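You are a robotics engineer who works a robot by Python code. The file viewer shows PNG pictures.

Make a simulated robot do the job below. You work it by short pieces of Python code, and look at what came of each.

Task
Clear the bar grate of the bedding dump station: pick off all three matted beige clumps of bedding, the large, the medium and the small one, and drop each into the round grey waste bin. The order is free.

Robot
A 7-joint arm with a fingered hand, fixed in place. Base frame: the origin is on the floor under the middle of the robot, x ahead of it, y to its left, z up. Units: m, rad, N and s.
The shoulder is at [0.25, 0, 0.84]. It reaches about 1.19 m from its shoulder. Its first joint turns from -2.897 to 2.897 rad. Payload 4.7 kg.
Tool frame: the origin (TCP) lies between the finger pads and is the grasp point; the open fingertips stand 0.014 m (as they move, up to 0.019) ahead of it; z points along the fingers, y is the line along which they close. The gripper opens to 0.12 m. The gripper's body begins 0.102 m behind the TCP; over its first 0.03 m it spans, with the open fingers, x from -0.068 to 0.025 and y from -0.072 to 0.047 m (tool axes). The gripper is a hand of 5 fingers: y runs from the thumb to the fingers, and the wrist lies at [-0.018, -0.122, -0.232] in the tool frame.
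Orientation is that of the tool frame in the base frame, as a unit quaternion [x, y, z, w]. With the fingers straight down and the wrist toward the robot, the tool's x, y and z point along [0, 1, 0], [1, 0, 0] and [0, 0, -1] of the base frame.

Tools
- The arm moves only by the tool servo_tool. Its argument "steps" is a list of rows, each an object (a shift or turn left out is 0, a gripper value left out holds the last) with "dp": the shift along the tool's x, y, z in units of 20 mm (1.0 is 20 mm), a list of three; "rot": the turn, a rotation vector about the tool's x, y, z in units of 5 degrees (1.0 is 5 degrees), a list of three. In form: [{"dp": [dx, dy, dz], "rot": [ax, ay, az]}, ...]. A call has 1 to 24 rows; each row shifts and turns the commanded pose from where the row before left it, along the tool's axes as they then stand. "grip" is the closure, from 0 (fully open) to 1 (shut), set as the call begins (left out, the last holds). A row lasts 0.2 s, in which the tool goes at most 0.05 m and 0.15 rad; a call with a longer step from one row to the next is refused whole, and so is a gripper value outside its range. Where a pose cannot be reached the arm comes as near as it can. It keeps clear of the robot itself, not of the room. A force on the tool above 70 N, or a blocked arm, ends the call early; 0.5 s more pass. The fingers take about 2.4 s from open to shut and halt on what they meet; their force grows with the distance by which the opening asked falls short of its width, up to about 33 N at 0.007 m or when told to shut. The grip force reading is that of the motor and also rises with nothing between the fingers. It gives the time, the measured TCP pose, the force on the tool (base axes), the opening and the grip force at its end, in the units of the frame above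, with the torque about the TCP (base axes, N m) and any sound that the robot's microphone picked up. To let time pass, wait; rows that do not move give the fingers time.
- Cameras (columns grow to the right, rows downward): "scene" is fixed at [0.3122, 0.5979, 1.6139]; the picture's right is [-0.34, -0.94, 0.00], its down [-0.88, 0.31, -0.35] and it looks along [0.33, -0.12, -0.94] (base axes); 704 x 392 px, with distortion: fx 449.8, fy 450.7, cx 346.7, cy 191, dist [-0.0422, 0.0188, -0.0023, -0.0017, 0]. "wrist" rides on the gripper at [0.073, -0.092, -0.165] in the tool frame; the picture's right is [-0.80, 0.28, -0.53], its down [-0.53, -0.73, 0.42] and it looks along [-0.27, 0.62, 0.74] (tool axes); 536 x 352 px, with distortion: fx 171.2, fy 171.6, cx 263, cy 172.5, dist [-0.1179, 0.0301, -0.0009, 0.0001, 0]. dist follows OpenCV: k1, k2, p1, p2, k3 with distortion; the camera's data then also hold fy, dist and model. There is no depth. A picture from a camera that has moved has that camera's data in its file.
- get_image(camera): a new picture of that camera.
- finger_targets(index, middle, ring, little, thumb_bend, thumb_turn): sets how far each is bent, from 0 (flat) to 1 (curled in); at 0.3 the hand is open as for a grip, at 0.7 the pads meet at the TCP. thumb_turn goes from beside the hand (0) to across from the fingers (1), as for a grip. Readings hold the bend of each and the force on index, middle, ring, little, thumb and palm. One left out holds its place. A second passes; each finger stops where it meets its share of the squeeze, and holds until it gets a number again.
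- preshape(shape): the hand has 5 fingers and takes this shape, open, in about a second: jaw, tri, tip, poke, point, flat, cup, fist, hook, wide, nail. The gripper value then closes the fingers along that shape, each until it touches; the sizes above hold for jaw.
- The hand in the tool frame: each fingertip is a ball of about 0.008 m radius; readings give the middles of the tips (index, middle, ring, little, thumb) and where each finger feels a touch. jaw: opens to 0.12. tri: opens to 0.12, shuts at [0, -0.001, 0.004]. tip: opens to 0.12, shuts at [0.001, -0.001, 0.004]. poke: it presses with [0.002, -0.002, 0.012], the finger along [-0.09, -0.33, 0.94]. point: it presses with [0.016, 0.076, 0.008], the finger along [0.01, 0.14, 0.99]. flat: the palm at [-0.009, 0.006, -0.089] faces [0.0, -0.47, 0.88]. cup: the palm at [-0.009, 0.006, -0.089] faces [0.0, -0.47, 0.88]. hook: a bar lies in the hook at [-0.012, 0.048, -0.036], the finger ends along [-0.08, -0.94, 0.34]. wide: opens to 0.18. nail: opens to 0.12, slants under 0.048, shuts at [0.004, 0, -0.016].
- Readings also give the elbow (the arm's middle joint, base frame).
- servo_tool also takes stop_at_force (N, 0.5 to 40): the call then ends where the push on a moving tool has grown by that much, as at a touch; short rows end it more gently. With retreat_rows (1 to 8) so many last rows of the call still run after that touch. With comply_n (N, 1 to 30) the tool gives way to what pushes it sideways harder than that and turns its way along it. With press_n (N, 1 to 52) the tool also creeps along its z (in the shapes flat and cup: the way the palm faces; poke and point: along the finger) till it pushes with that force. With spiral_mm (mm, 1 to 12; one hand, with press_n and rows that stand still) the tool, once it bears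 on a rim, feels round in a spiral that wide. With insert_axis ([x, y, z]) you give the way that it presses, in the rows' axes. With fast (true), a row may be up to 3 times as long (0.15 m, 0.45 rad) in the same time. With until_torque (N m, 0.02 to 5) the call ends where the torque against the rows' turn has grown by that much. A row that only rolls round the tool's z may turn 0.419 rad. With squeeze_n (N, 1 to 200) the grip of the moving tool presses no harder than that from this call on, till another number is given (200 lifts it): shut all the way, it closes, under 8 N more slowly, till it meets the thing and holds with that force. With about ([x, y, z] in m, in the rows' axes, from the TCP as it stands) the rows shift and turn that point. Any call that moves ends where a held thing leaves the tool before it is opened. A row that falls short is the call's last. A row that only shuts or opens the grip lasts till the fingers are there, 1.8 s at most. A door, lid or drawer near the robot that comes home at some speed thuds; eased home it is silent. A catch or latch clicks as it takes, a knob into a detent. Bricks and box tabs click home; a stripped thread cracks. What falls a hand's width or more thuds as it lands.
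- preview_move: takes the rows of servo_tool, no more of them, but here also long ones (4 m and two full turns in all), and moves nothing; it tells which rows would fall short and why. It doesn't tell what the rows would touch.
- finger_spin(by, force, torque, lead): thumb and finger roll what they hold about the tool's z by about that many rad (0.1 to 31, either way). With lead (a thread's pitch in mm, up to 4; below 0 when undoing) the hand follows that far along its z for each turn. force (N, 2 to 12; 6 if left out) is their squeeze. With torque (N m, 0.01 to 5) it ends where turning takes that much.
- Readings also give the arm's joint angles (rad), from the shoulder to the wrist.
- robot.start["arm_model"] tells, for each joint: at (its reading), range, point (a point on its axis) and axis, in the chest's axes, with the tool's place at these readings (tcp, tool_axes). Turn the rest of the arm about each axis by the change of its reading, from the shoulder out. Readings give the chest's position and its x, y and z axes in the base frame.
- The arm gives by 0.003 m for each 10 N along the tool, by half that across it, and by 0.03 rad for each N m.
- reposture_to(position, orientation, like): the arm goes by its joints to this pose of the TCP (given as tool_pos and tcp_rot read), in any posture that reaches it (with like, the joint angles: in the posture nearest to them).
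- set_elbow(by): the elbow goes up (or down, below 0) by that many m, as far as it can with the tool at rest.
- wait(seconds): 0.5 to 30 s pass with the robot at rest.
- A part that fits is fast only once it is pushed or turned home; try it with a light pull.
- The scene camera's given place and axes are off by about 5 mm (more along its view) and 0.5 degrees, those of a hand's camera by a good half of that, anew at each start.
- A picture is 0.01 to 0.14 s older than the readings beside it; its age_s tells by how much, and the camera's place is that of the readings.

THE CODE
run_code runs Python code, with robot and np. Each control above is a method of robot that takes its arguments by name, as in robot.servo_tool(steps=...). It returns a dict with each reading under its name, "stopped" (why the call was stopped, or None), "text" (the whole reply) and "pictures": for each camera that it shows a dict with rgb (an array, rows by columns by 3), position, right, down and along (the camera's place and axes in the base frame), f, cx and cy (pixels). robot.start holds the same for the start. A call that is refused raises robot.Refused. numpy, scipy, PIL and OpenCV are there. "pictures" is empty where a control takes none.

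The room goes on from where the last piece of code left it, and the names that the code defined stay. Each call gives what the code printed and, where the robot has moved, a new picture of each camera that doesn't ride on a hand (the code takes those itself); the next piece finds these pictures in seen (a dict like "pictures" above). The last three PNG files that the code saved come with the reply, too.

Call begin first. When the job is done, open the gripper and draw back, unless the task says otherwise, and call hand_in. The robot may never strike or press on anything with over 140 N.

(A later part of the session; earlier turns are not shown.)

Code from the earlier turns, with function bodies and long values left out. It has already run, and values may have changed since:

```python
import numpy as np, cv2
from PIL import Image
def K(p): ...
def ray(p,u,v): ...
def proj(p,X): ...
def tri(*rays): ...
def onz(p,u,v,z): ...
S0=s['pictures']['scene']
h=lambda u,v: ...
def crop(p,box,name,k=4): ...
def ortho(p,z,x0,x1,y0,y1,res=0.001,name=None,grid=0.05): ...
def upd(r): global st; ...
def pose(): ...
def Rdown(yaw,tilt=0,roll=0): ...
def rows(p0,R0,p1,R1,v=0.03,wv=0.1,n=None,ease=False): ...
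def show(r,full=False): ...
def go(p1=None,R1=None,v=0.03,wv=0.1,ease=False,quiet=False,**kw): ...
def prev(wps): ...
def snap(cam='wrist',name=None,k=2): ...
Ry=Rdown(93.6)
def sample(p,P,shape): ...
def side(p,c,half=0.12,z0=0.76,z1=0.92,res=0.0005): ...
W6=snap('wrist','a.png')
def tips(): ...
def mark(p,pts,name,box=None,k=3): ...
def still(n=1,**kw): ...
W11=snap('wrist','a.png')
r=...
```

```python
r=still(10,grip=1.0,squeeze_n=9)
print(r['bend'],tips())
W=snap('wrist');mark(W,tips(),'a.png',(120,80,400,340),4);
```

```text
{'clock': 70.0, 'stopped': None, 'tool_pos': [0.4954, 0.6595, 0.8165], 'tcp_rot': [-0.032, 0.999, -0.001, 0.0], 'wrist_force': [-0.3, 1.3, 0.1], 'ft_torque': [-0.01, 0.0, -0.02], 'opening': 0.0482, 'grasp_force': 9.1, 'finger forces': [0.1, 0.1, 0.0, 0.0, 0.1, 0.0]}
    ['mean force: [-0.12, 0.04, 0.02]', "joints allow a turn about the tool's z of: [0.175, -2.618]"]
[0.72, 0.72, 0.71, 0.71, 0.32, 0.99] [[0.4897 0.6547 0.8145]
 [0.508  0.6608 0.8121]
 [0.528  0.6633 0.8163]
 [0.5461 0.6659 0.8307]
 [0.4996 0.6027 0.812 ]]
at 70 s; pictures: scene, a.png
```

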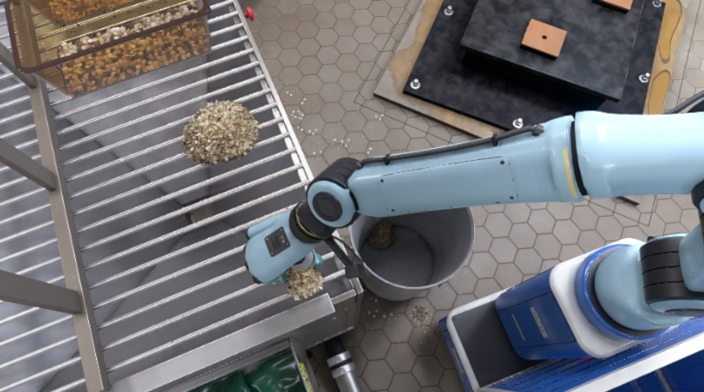

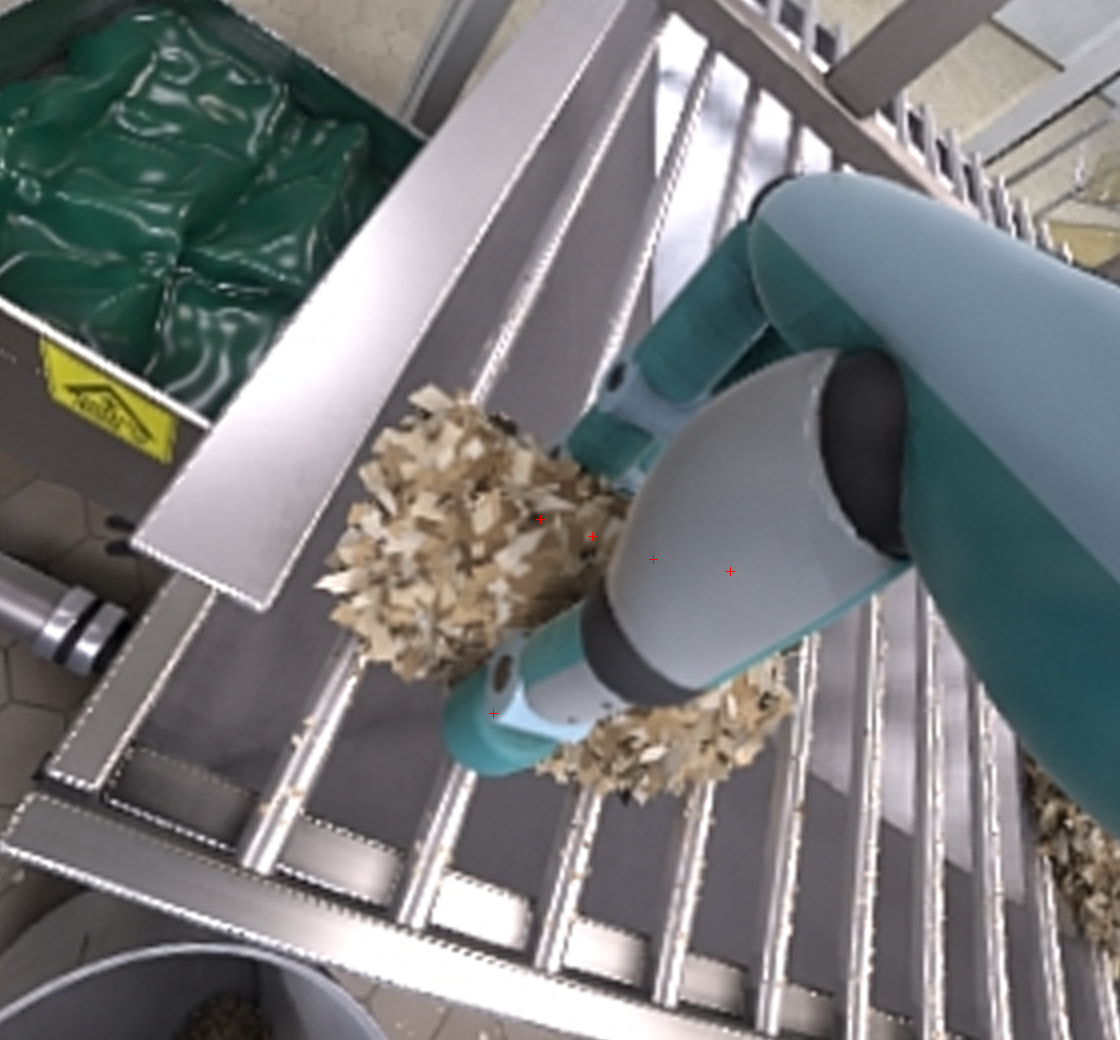

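```python
p,_=pose()
r=go((p[0]+0.003,p[1],p[2]+0.03),Ry,v=0.006)
snap('wrist','a.png')
if not r['stopped']:
    r=go((p[0]+0.02,p[1],p[2]+0.10),Ry,v=0.012)
    r=upd(robot.wait(seconds=1.5));show(r)
snap('wrist','b.png');crop(snap('scene'),(170,130,420,340),'c.png',3)
```

```text
{'clock': 71.6, 'stopped': None, 'tool_pos': [0.4991, 0.6614, 0.8468], 'tcp_rot': [-0.029, 1.0, 0.003, 0.001], 'wrist_force': [-0.8, -0.1, -0.3], 'ft_torque': [0.0, -0.01, -0.01], 'opening': 0.0482, 'grasp_force': 8.8, 'finger forces': [0.0, 0.0, 0.0, 0.0, 0.1, 0.0]}
    ["joints allow a turn about the tool's z of: [0.175, -2.618]"]
{'clock': 73.3, 'stopped': None, 'tool_pos': [0.5164, 0.6593, 0.9162], 'tcp_rot': [-0.031, 1.0, 0.0, -0.001], 'wrist_force': [0.8, 0.1, -0.1], 'ft_torque': [0.02, -0.02, -0.02], 'opening': 0.0482, 'grasp_force': 9.5, 'finger forces': [0.0, 0.0, 0.1, 0.0, 0.0, 0.0]}
    ["joints allow a turn about the tool's z of: [0.349, -1.92]"]
{'clock': 74.8, 'stopped': None, 'tool_pos': [0.5166, 0.6594, 0.9164], 'tcp_rot': [-0.031, 1.0, 0.0, -0.001], 'wrist_force': [-0.5, -0.3, 0.5], 'ft_torque': [0.0, 0.01, 0.02], 'opening': 0.0482, 'grasp_force': 9.1, 'finger forces': [0.0, 0.0, 0.0, 0.0, 0.0, 0.0]}
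    ['mean force: [-0.12, 0.2, 0.12]']
at 75 s; pictures: scene, a.png, b.png, c.png
```

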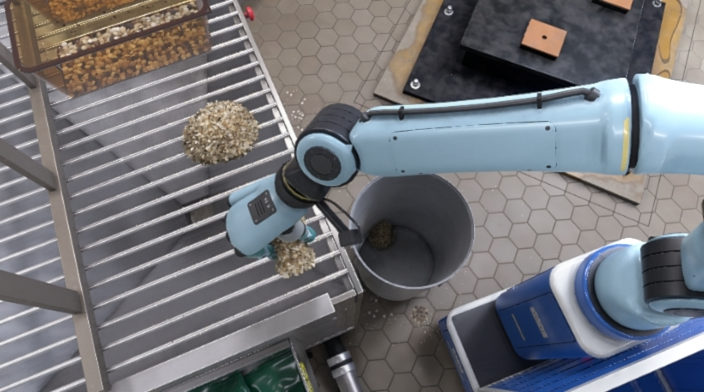

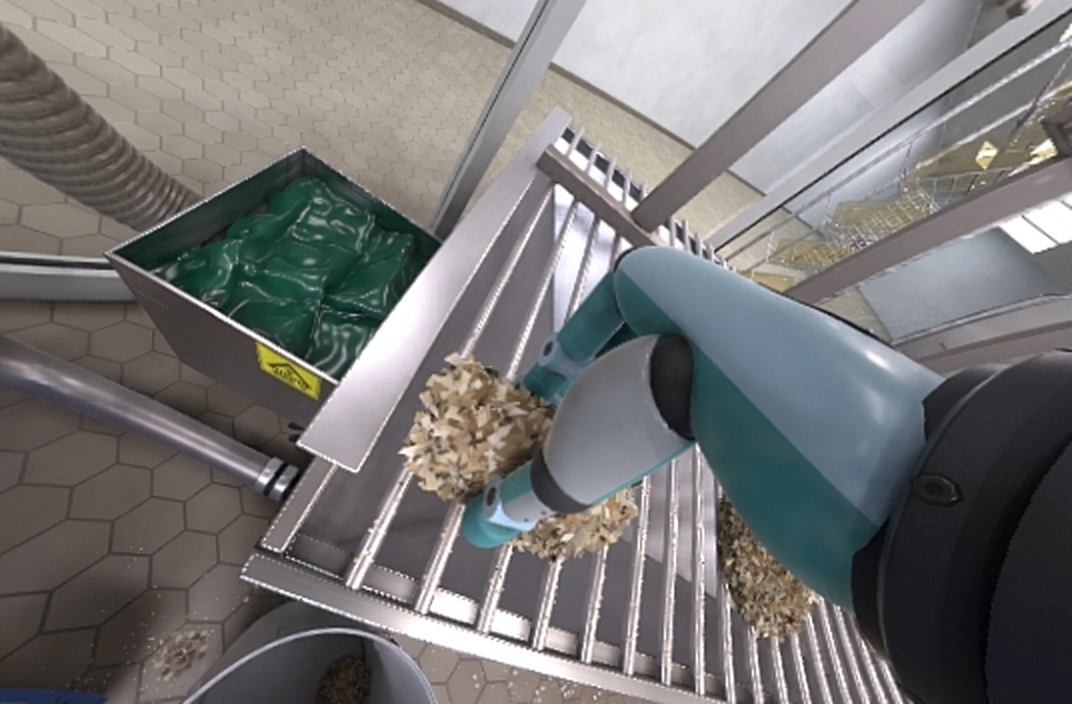

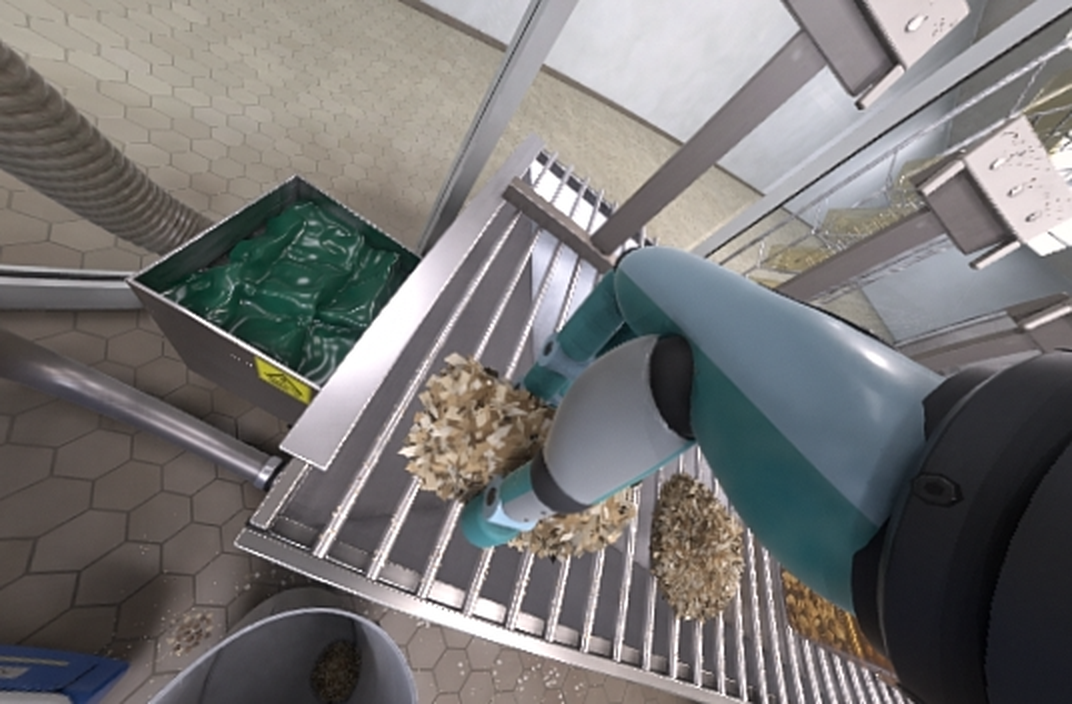

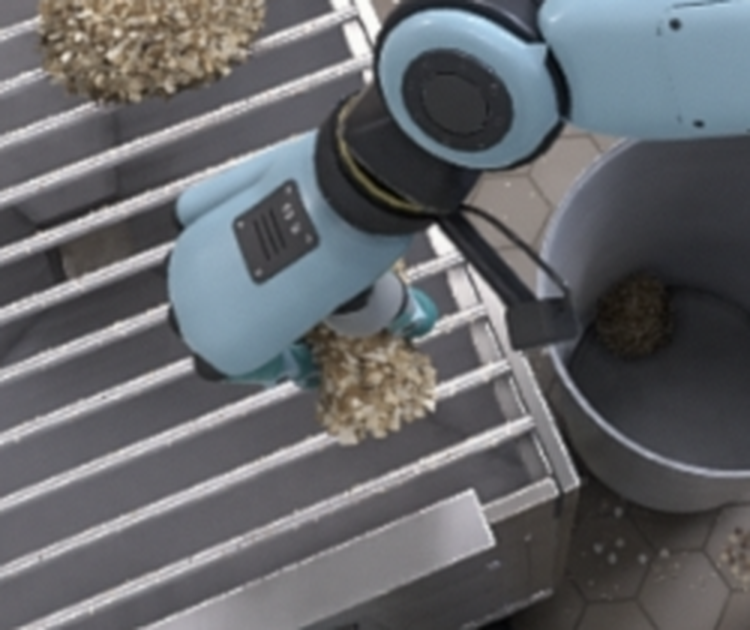

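```python
r=go((0.586,0.35,0.915),Ry,ease=True,v=0.035,quiet=True)
if not r['stopped']:
    r=go((0.586,0.35,0.47),Ry,ease=True,v=0.04);print(r['joint angles'])
snap('wrist','a.png');
```

```text
{'clock': 81.8, 'stopped': None, 'tool_pos': [0.587, 0.3468, 0.4709], 'tcp_rot': [-0.032, 0.999, 0.0, 0.0], 'wrist_force': [0.3, 0.2, -0.7], 'ft_torque': [0.03, 0.02, -0.02], 'opening': 0.0478, 'grasp_force': 8.5, 'finger forces': [0.1, 0.0, 0.0, 0.0, 0.1, 0.0]}
    ["joints allow a turn about the tool's z of: [0.698, -1.92]"]
[-0.557, 0.19, 1.056, 1.676, 1.763, 0.569, -2.78]
at 82 s; pictures: scene, a.png
```

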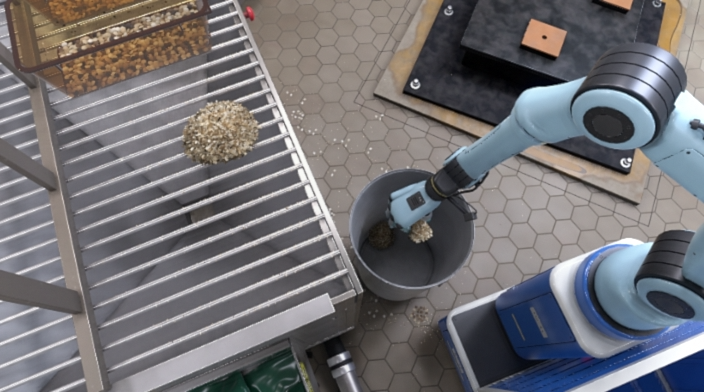

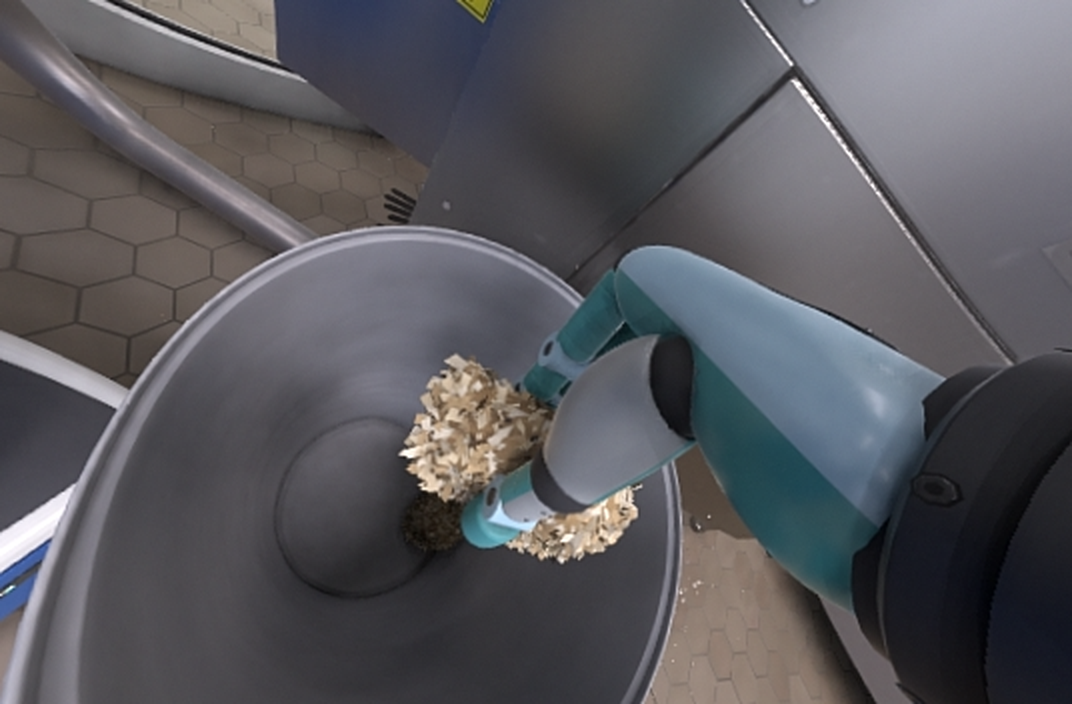

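```python
r=still(14,grip=0.0)
r=upd(robot.wait(seconds=1));show(r)
snap('wrist','a.png');
```

```text
{'clock': 85.4, 'stopped': None, 'tool_pos': [0.5872, 0.3467, 0.471], 'tcp_rot': [-0.032, 0.999, 0.0, 0.001], 'wrist_force': [0.0, -0.3, 0.3], 'ft_torque': [0.03, 0.02, 0.03], 'opening': 0.1153, 'grasp_force': 0.2, 'finger forces': [0.0, 0.1, 0.0, 0.0, 0.1, 0.0]}
    ['mean force: [-0.08, 0.0, -0.12]', "joints allow a turn about the tool's z of: [0.698, -1.92]"]
{'clock': 86.4, 'stopped': None, 'tool_pos': [0.5872, 0.3467, 0.471], 'tcp_rot': [-0.032, 0.999, 0.0, 0.001], 'wrist_force': [-0.6, 0.1, -0.1], 'ft_torque': [-0.02, 0.0, 0.02], 'opening': 0.1153, 'grasp_force': 0.0, 'finger forces': [0.0, 0.0, 0.0, 0.0, 0.0, 0.0]}
    ['mean force: [-0.11, -0.04, 0.08]']
at 86 s; pictures: scene, a.png
```

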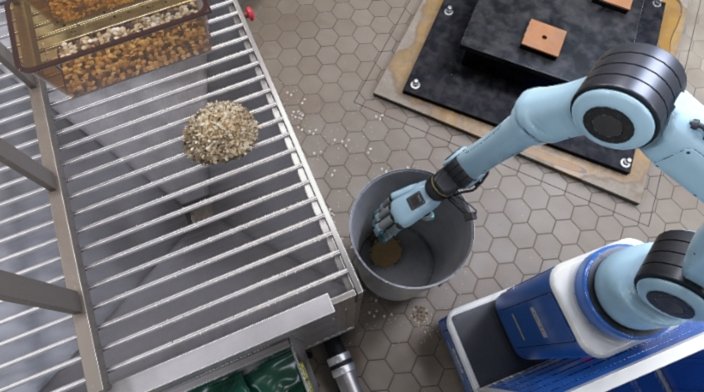

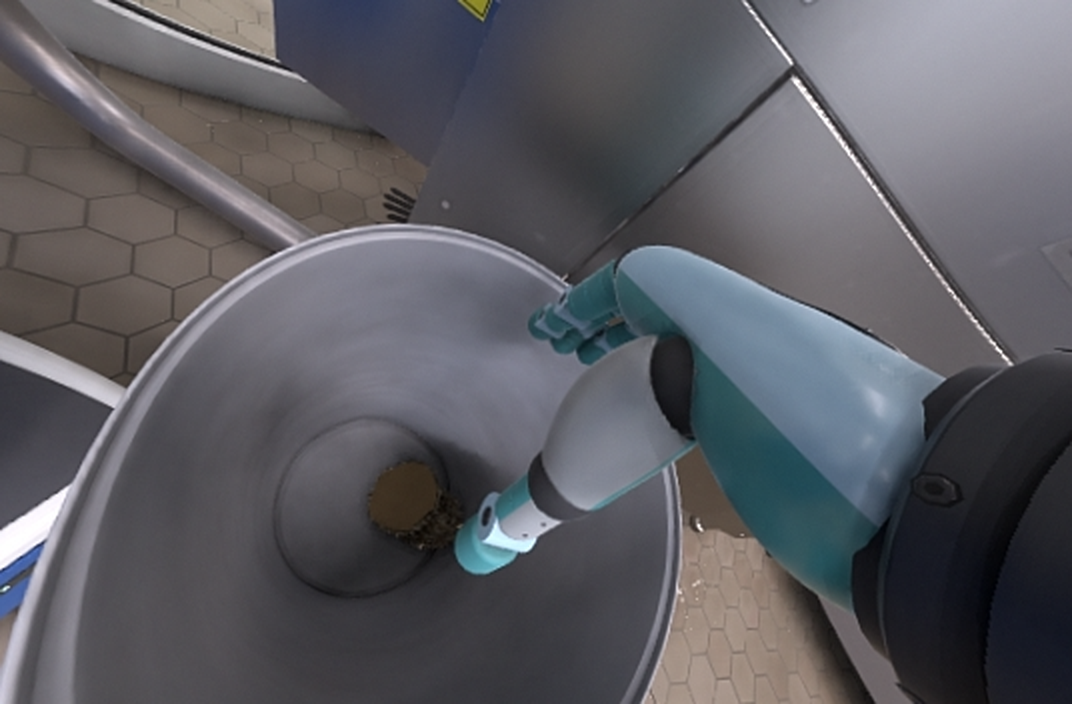

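```python
r=go((0.586,0.35,0.95),Ry,ease=True,v=0.045,quiet=True,grip=0.0)
r=upd(robot.preshape(shape='wide'));show(r);print(r['fingertips'])
r=go((0.812,0.70,0.95),Ry,ease=True,v=0.04);print(r['joint angles'],r['elbow'],tips())
W12=snap('wrist','a.png')
a=ortho(W12,0.808,0.70,1.02,0.56,0.84,0.0005,None,0.02);b=ortho(W6,0.808,0.70,1.02,0.56,0.84,0.0005,None,0.02)
Image.fromarray(np.hstack([a,b])).save('b.png')
```

```text
{'clock': 91.0, 'stopped': None, 'tool_pos': [0.5858, 0.3512, 0.9483], 'tcp_rot': [-0.032, 0.999, 0.0, 0.001], 'wrist_force': [0.3, 0.3, -0.7], 'ft_torque': [0.0, -0.01, 0.03], 'opening': 0.1766, 'grasp_force': 0.2, 'finger forces': [0.1, 0.0, 0.0, 0.0, 0.0, 0.1]}
[[0.0072, 0.0979, -0.0162], [-0.0136, 0.0971, -0.017], [-0.0331, 0.0955, -0.0189], [-0.0531, 0.0876, -0.0391], [0.0008, -0.0985, -0.0185]]
{'clock': 94.8, 'stopped': None, 'tool_pos': [0.8138, 0.6996, 0.9484], 'tcp_rot': [-0.028, 1.0, -0.003, -0.001], 'wrist_force': [-0.7, 0.8, -0.5], 'ft_torque': [-0.05, -0.03, 0.0], 'opening': 0.18, 'grasp_force': 0.2, 'finger forces': [0.1, 0.0, 0.0, 0.0, 0.0, 0.0]}
    ["joints allow a turn about the tool's z of: [1.92, -0.175]"]
[-0.778, 0.874, -0.047, 0.723, 0.504, 1.185, -0.944] [0.5282, 0.2776, 1.1269] [[0.8014 0.7967 0.9669]
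 [0.8215 0.7987 0.9658]
 [0.841  0.7999 0.971 ]
 [0.8634 0.7958 0.9932]
 [0.8203 0.5992 0.9683]]
at 95 s; pictures: scene, a.png, b.png
```

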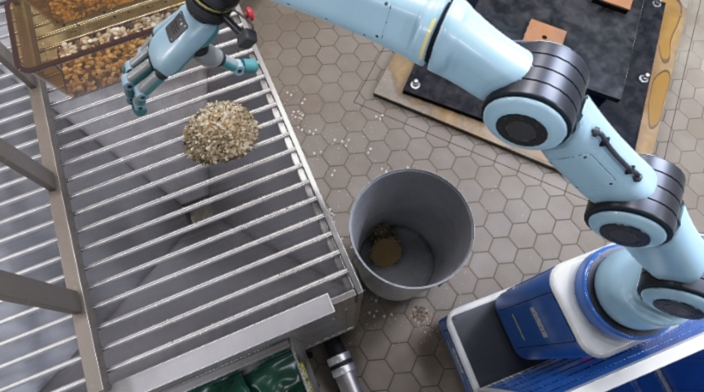

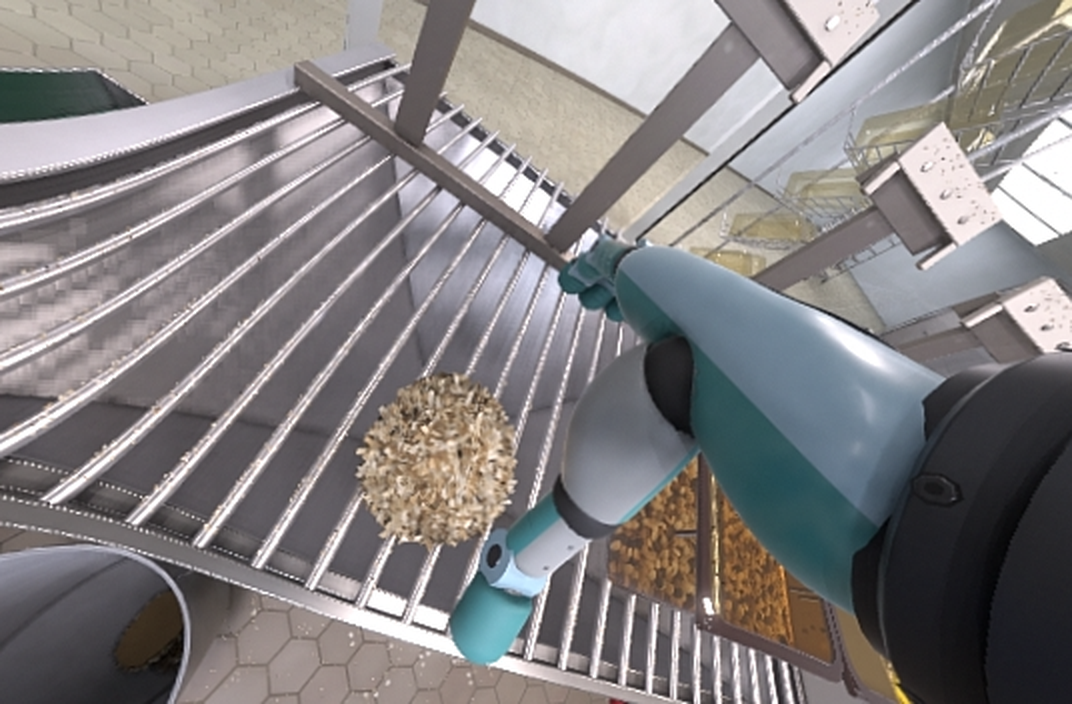

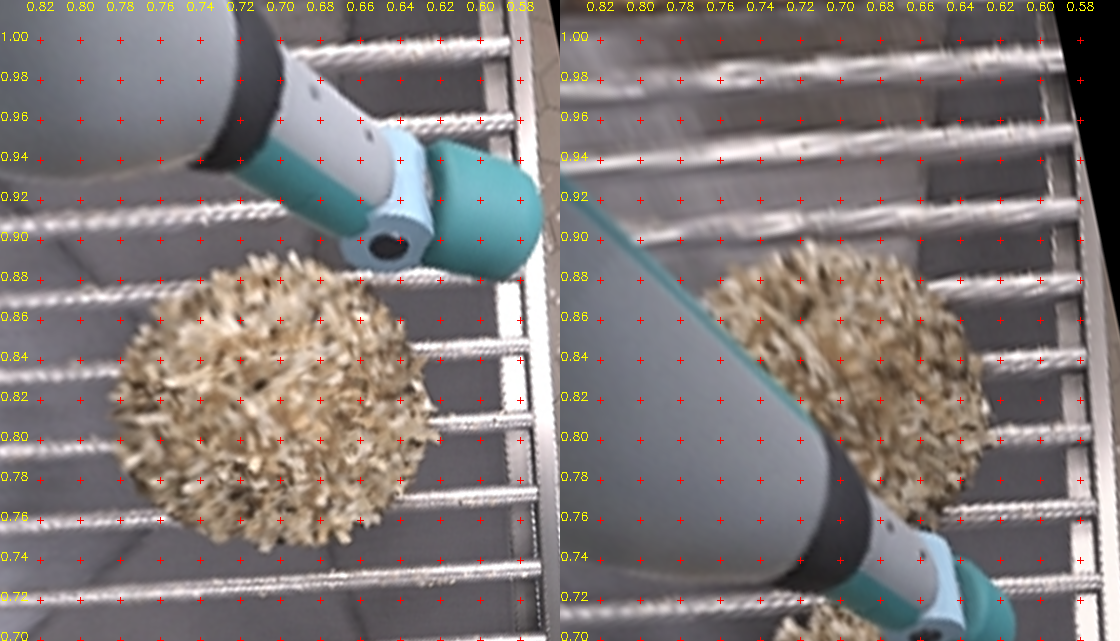

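```python
r=go((0.812,0.702,0.87),Ry,v=0.02,ease=True,quiet=True)
r=go((0.812,0.702,0.819),Ry,v=0.005,stop_at_force=3)
snap('wrist','a.png')
if not r['stopped']:
    r=still(22,grip=1.0,squeeze_n=9)
    print(r['bend'],tips())
snap('wrist','b.png');
```

```text
{'clock': 99.0, 'stopped': None, 'tool_pos': [0.8126, 0.7043, 0.8181], 'tcp_rot': [-0.032, 0.999, 0.001, 0.001], 'wrist_force': [0.1, 0.1, 0.1], 'ft_torque': [0.0, 0.04, -0.02], 'opening': 0.18, 'grasp_force': 0.1, 'finger forces': [0.0, 0.0, 0.1, 0.0, 0.0, 0.1]}
    ["joints allow a turn about the tool's z of: [2.269, -0.524]"]
{'clock': 105.8, 'stopped': None, 'tool_pos': [0.8127, 0.7044, 0.8176], 'tcp_rot': [-0.033, 0.999, 0.001, 0.001], 'wrist_force': [0.0, 0.3, 0.3], 'ft_torque': [-0.01, -0.02, -0.03], 'opening': 0.0442, 'grasp_force': 9.3, 'finger forces': [0.0, 0.0, 0.1, 0.1, 0.1, 0.0]}
    ['mean force: [0.09, -0.01, 0.09]', "joints allow a turn about the tool's z of: [2.269, -0.524]"]
[0.7, 0.71, 0.71, 0.29, 0.41, 0.99] [[0.8056 0.7097 0.8126]
 [0.8259 0.71   0.8132]
 [0.8455 0.7085 0.8177]
 [0.86   0.7766 0.8411]
 [0.8164 0.6512 0.8128]]
at 106 s; pictures: scene, a.png, b.png
```

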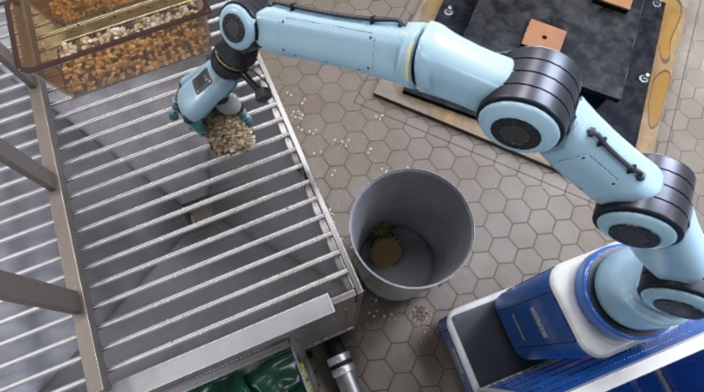

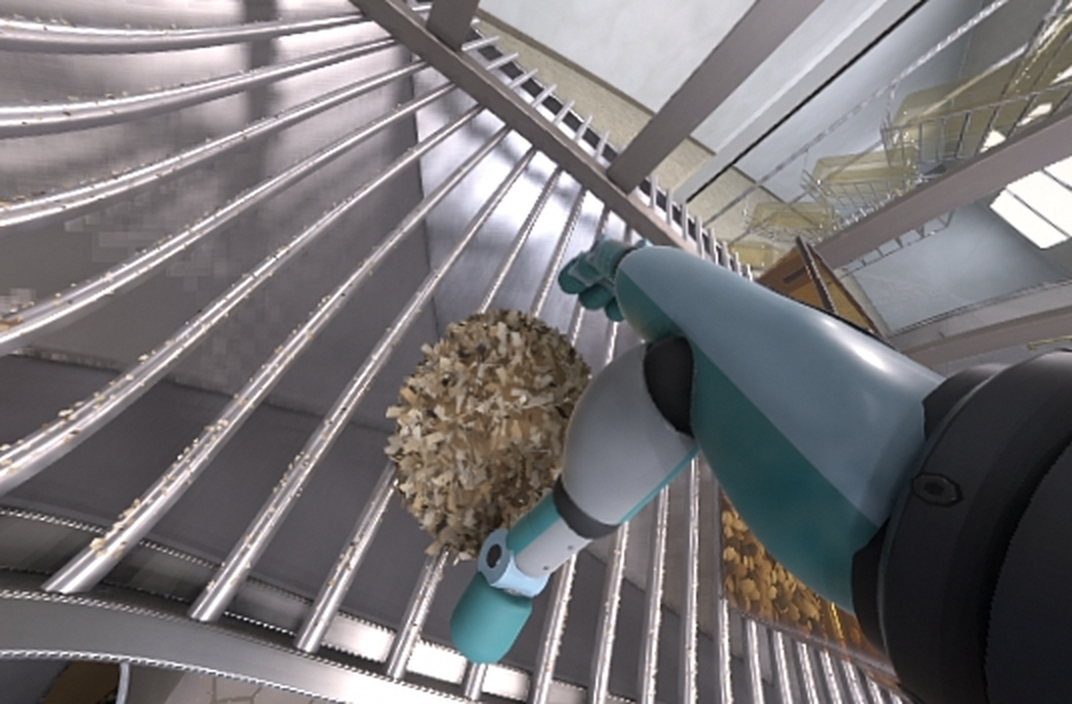

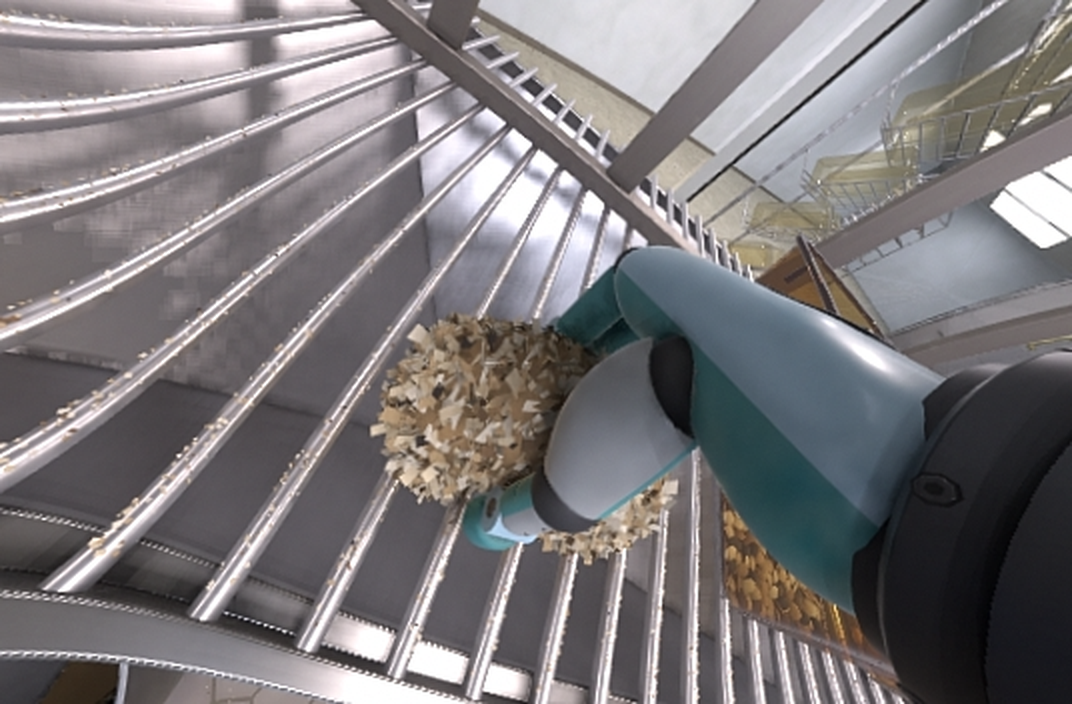

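```python
p,_=pose()
r=go((p[0],p[1],p[2]+0.03),Ry,v=0.006)
if not r['stopped']:
    r=go((p[0]-0.02,p[1]-0.005,p[2]+0.10),Ry,v=0.012)
    snap('wrist','a.png')
    r=upd(robot.wait(seconds=1.5));show(r)
snap('wrist','b.png');
```

```text
{'clock': 108.4, 'stopped': None, 'tool_pos': [0.8126, 0.7038, 0.8481], 'tcp_rot': [-0.03, 1.0, 0.003, -0.002], 'wrist_force': [0.5, -0.1, -0.2], 'ft_torque': [-0.01, 0.01, 0.03], 'opening': 0.0159, 'grasp_force': 9.1, 'finger forces': [0.0, 0.1, 0.0, 0.1, 0.0, 0.1]}
    ["joints allow a turn about the tool's z of: [2.269, -0.524]"]
{'clock': 110.4, 'stopped': None, 'tool_pos': [0.7915, 0.6977, 0.9183], 'tcp_rot': [-0.032, 0.999, -0.002, 0.0], 'wrist_force': [0.4, 0.8, -0.2], 'ft_torque': [-0.01, 0.0, -0.02], 'opening': 0.0158, 'grasp_force': 8.9, 'finger forces': [0.0, 0.1, 0.0, 0.1, 0.0, 0.0]}
    ["joints allow a turn about the tool's z of: [2.094, -0.524]"]
{'clock': 111.9, 'stopped': None, 'tool_pos': [0.7916, 0.6979, 0.9178], 'tcp_rot': [-0.032, 0.999, -0.002, -0.001], 'wrist_force': [0.3, 0.3, 0.6], 'ft_torque': [-0.02, -0.02, -0.01], 'opening': 0.0157, 'grasp_force': 9.2, 'finger forces': [0.1, 0.0, 0.0, 0.0, 0.0, 0.0]}
    ['mean force: [-0.11, 0.09, -0.27]']
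at 112 s; pictures: scene, a.png, b.png
```

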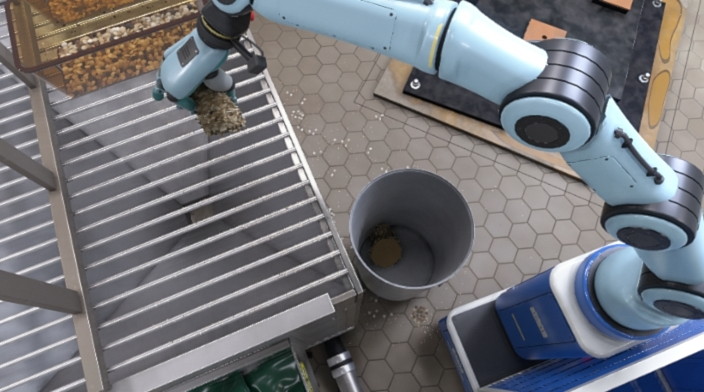

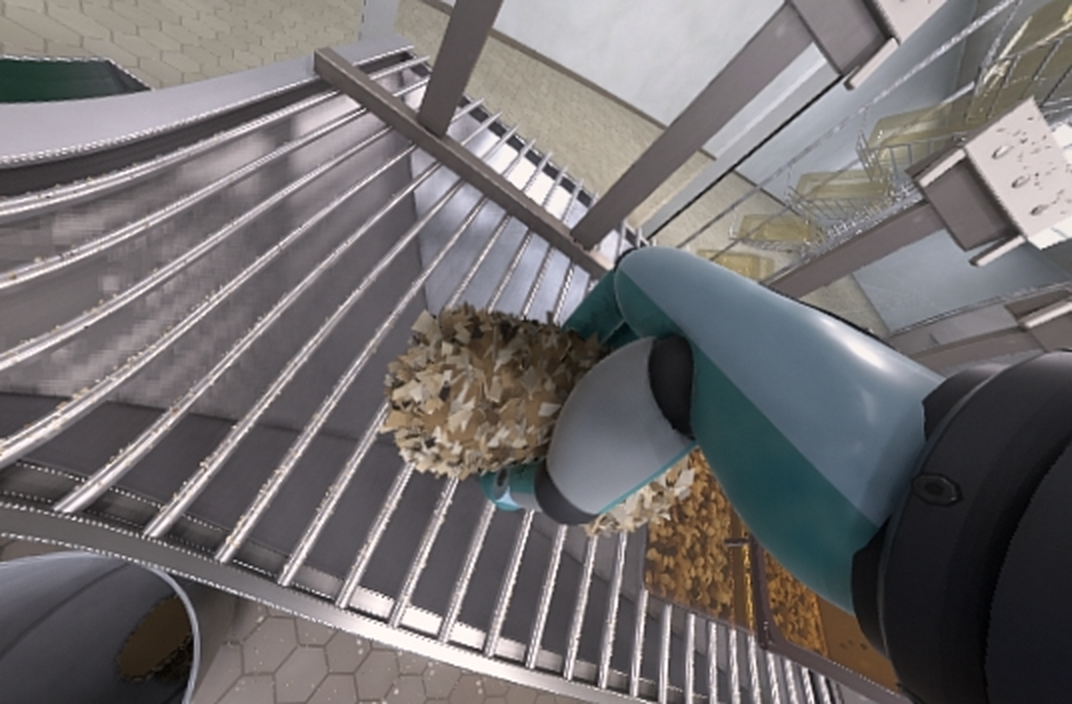

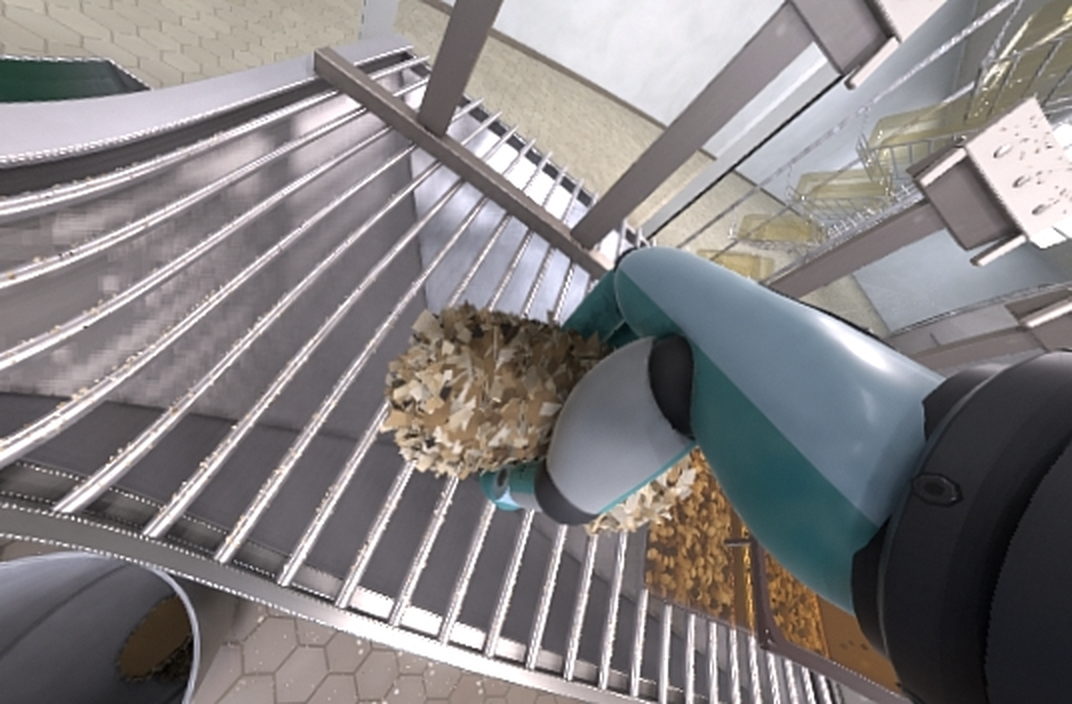

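```python
for tgt,v in(((0.62,0.64,0.915),0.035),((0.584,0.335,0.915),0.035),((0.584,0.337,0.48),0.04)):
    r=go(tgt,Ry,ease=True,v=v)
    if r['stopped']:break
print(r['joint angles'])
snap('wrist','a.png');
```

```text
{'clock': 114.0, 'stopped': None, 'tool_pos': [0.621, 0.6426, 0.9161], 'tcp_rot': [-0.031, 1.0, -0.001, 0.003], 'wrist_force': [0.7, -0.7, 0.3], 'ft_torque': [0.0, -0.01, -0.02], 'opening': 0.0157, 'grasp_force': 8.7, 'finger forces': [0.0, 0.1, 0.0, 0.0, 0.0, 0.0]}
    ["joints allow a turn about the tool's z of: [2.967, -1.571]"]
{'clock': 117.3, 'stopped': None, 'tool_pos': [0.5828, 0.3328, 0.9134], 'tcp_rot': [-0.031, 1.0, -0.001, 0.002], 'wrist_force': [-0.2, 0.1, 0.1], 'ft_torque': [0.01, 0.0, -0.05], 'opening': 0.016, 'grasp_force': 8.7, 'finger forces': [0.0, 0.0, 0.0, 0.0, 0.0, 0.0]}
    ["joints allow a turn about the tool's z of: [0.698, -2.094]"]
{'clock': 121.2, 'stopped': None, 'tool_pos': [0.5824, 0.3399, 0.4796], 'tcp_rot': [-0.029, 1.0, 0.0, -0.003], 'wrist_force': [0.1, -0.3, 0.1], 'ft_torque': [-0.02, 0.01, -0.02], 'opening': 0.016, 'grasp_force': 8.7, 'finger forces': [0.1, 0.0, 0.1, 0.0, 0.0, 0.0]}
    ["joints allow a turn about the tool's z of: [0.698, -1.92]"]
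[-0.546, 0.171, 1.049, 1.703, 1.754, 0.574, -2.77]
at 121 s; pictures: scene, a.png
```

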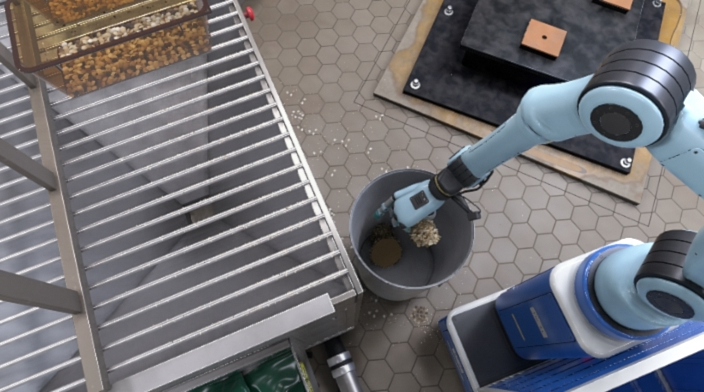

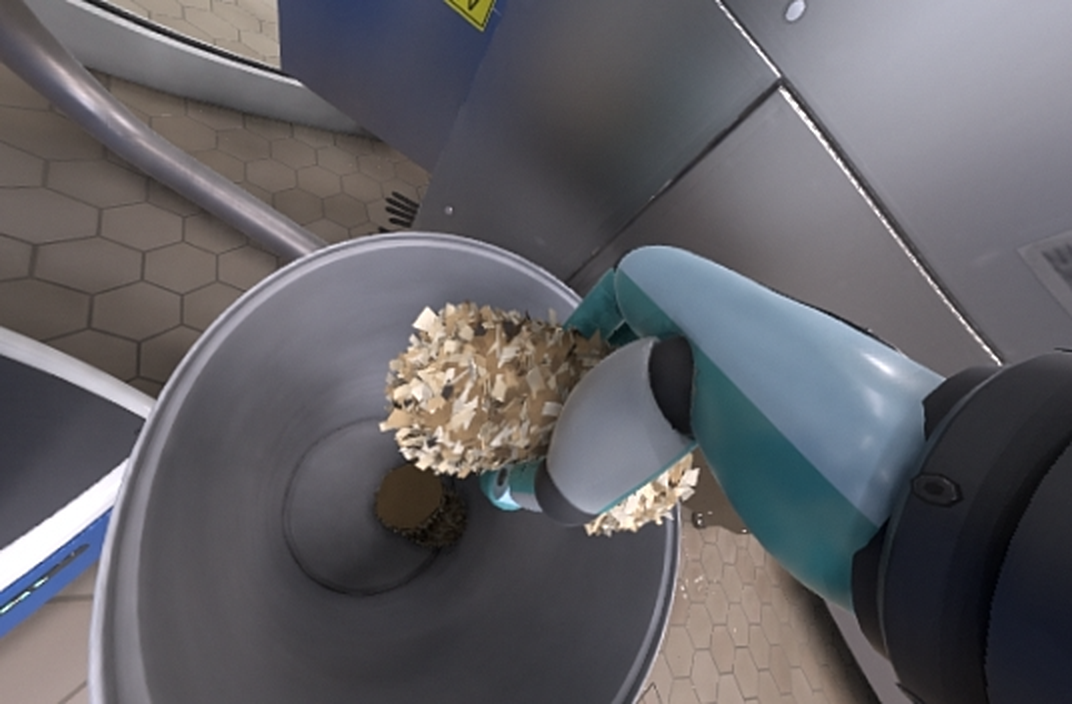

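```python
r=go((0.585,0.332,0.455),Ry,v=0.01)
r=still(18,grip=0.0)
r=upd(robot.wait(seconds=1.5));show(r)
snap('wrist','a.png');
```

```text
{'clock': 122.3, 'stopped': None, 'tool_pos': [0.5843, 0.3305, 0.4552], 'tcp_rot': [-0.033, 0.999, 0.001, -0.003], 'wrist_force': [-0.7, 0.2, -0.1], 'ft_torque': [0.02, -0.03, 0.01], 'opening': 0.016, 'grasp_force': 8.6, 'finger forces': [0.1, 0.0, 0.0, 0.0, 0.0, 0.0]}
    ["joints allow a turn about the tool's z of: [0.698, -1.92]"]
{'clock': 126.9, 'stopped': None, 'tool_pos': [0.5843, 0.3304, 0.4551], 'tcp_rot': [-0.033, 0.999, 0.001, -0.002], 'wrist_force': [-0.5, 0.2, 1.0], 'ft_torque': [0.03, -0.02, 0.0], 'opening': 0.1797, 'grasp_force': 0.0, 'finger forces': [0.1, 0.0, 0.0, 0.1, 0.0, 0.1]}
    ['mean force: [0.05, 0.0, -0.02]', "joints allow a turn about the tool's z of: [0.698, -1.92]"]
{'clock': 128.4, 'stopped': None, 'tool_pos': [0.5843, 0.3304, 0.4551], 'tcp_rot': [-0.033, 0.999, 0.001, -0.002], 'wrist_force': [0.2, -0.6, 0.3], 'ft_torque': [-0.02, 0.03, 0.0], 'opening': 0.1797, 'grasp_force': 0.0, 'finger forces': [0.1, 0.1, 0.0, 0.1, 0.0, 0.1]}
    ['mean force: [0.01, 0.01, 0.01]']
at 129 s; pictures: scene, a.png
```

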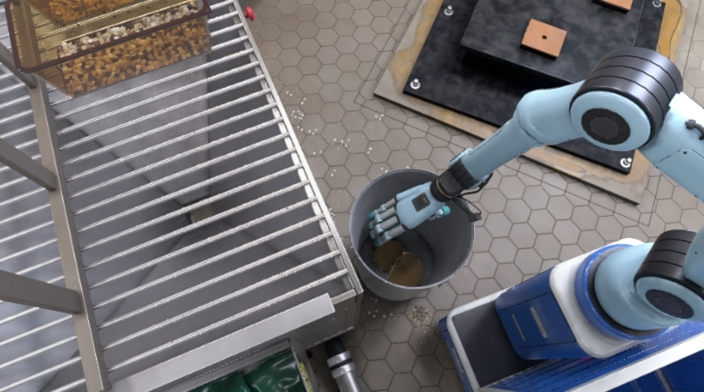

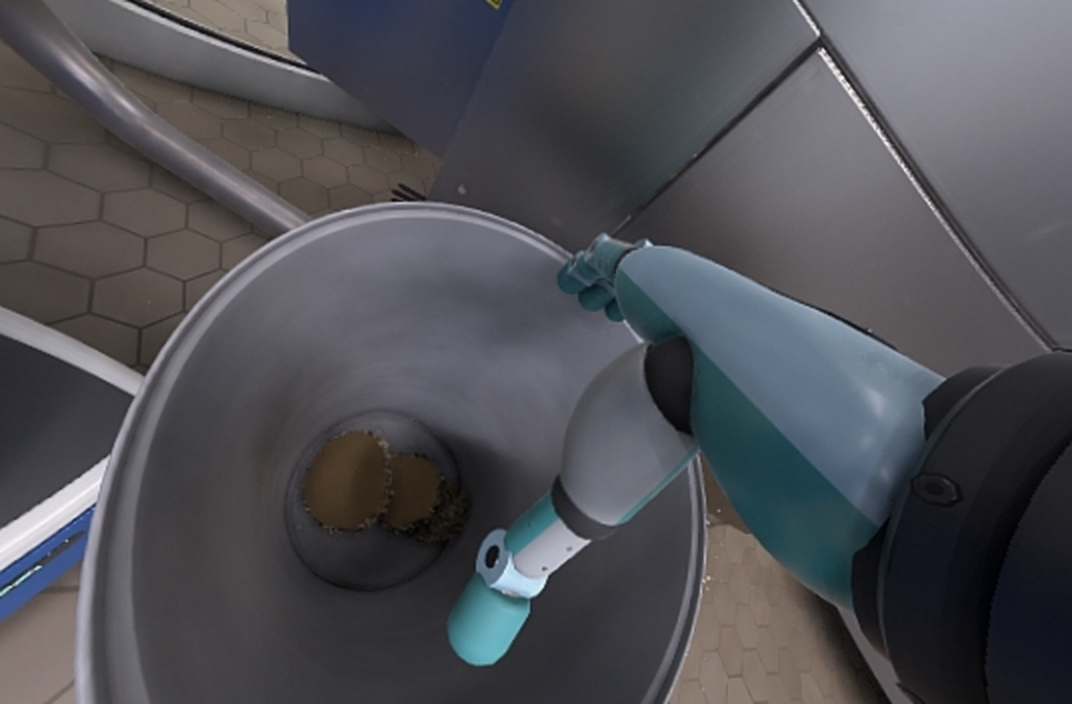

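```python
r=go((0.585,0.33,0.98),Ry,ease=True,v=0.045,quiet=True)
r=upd(robot.preshape(shape='jaw'))
r=go((0.62,0.28,1.05),Ry,ease=True,v=0.04,grip=0.0)
r=upd(robot.wait(seconds=2));show(r)
SF=snap('scene');WF=snap('wrist','b.png')
Image.fromarray(np.vstack([S0['rgb'],SF['rgb']])).resize((1056,1176),Image.LANCZOS).save('a.png')
crop(SF,(335,155,490,315),'c.png',5)
```

```text
{'clock': 137.8, 'stopped': None, 'tool_pos': [0.6212, 0.2806, 1.0508], 'tcp_rot': [-0.029, 1.0, 0.0, -0.001], 'wrist_force': [0.8, 0.1, 0.3], 'ft_torque': [0.0, 0.02, 0.01], 'opening': 0.1182, 'grasp_force': 0.1, 'finger forces': [0.0, 0.0, 0.0, 0.0, 0.0, 0.0]}
    ["joints allow a turn about the tool's z of: [3.491, -1.571]"]
{'clock': 139.8, 'stopped': None, 'tool_pos': [0.6212, 0.2805, 1.0507], 'tcp_rot': [-0.029, 1.0, 0.0, -0.001], 'wrist_force': [-0.2, 0.5, 0.1], 'ft_torque': [0.02, 0.01, 0.02], 'opening': 0.1182, 'grasp_force': 0.0, 'finger forces': [0.0, 0.0, 0.0, 0.1, 0.0, 0.1]}
    ['mean force: [0.07, -0.12, -0.13]']
at 140 s; pictures: scene, b.png, a.png, c.png
```

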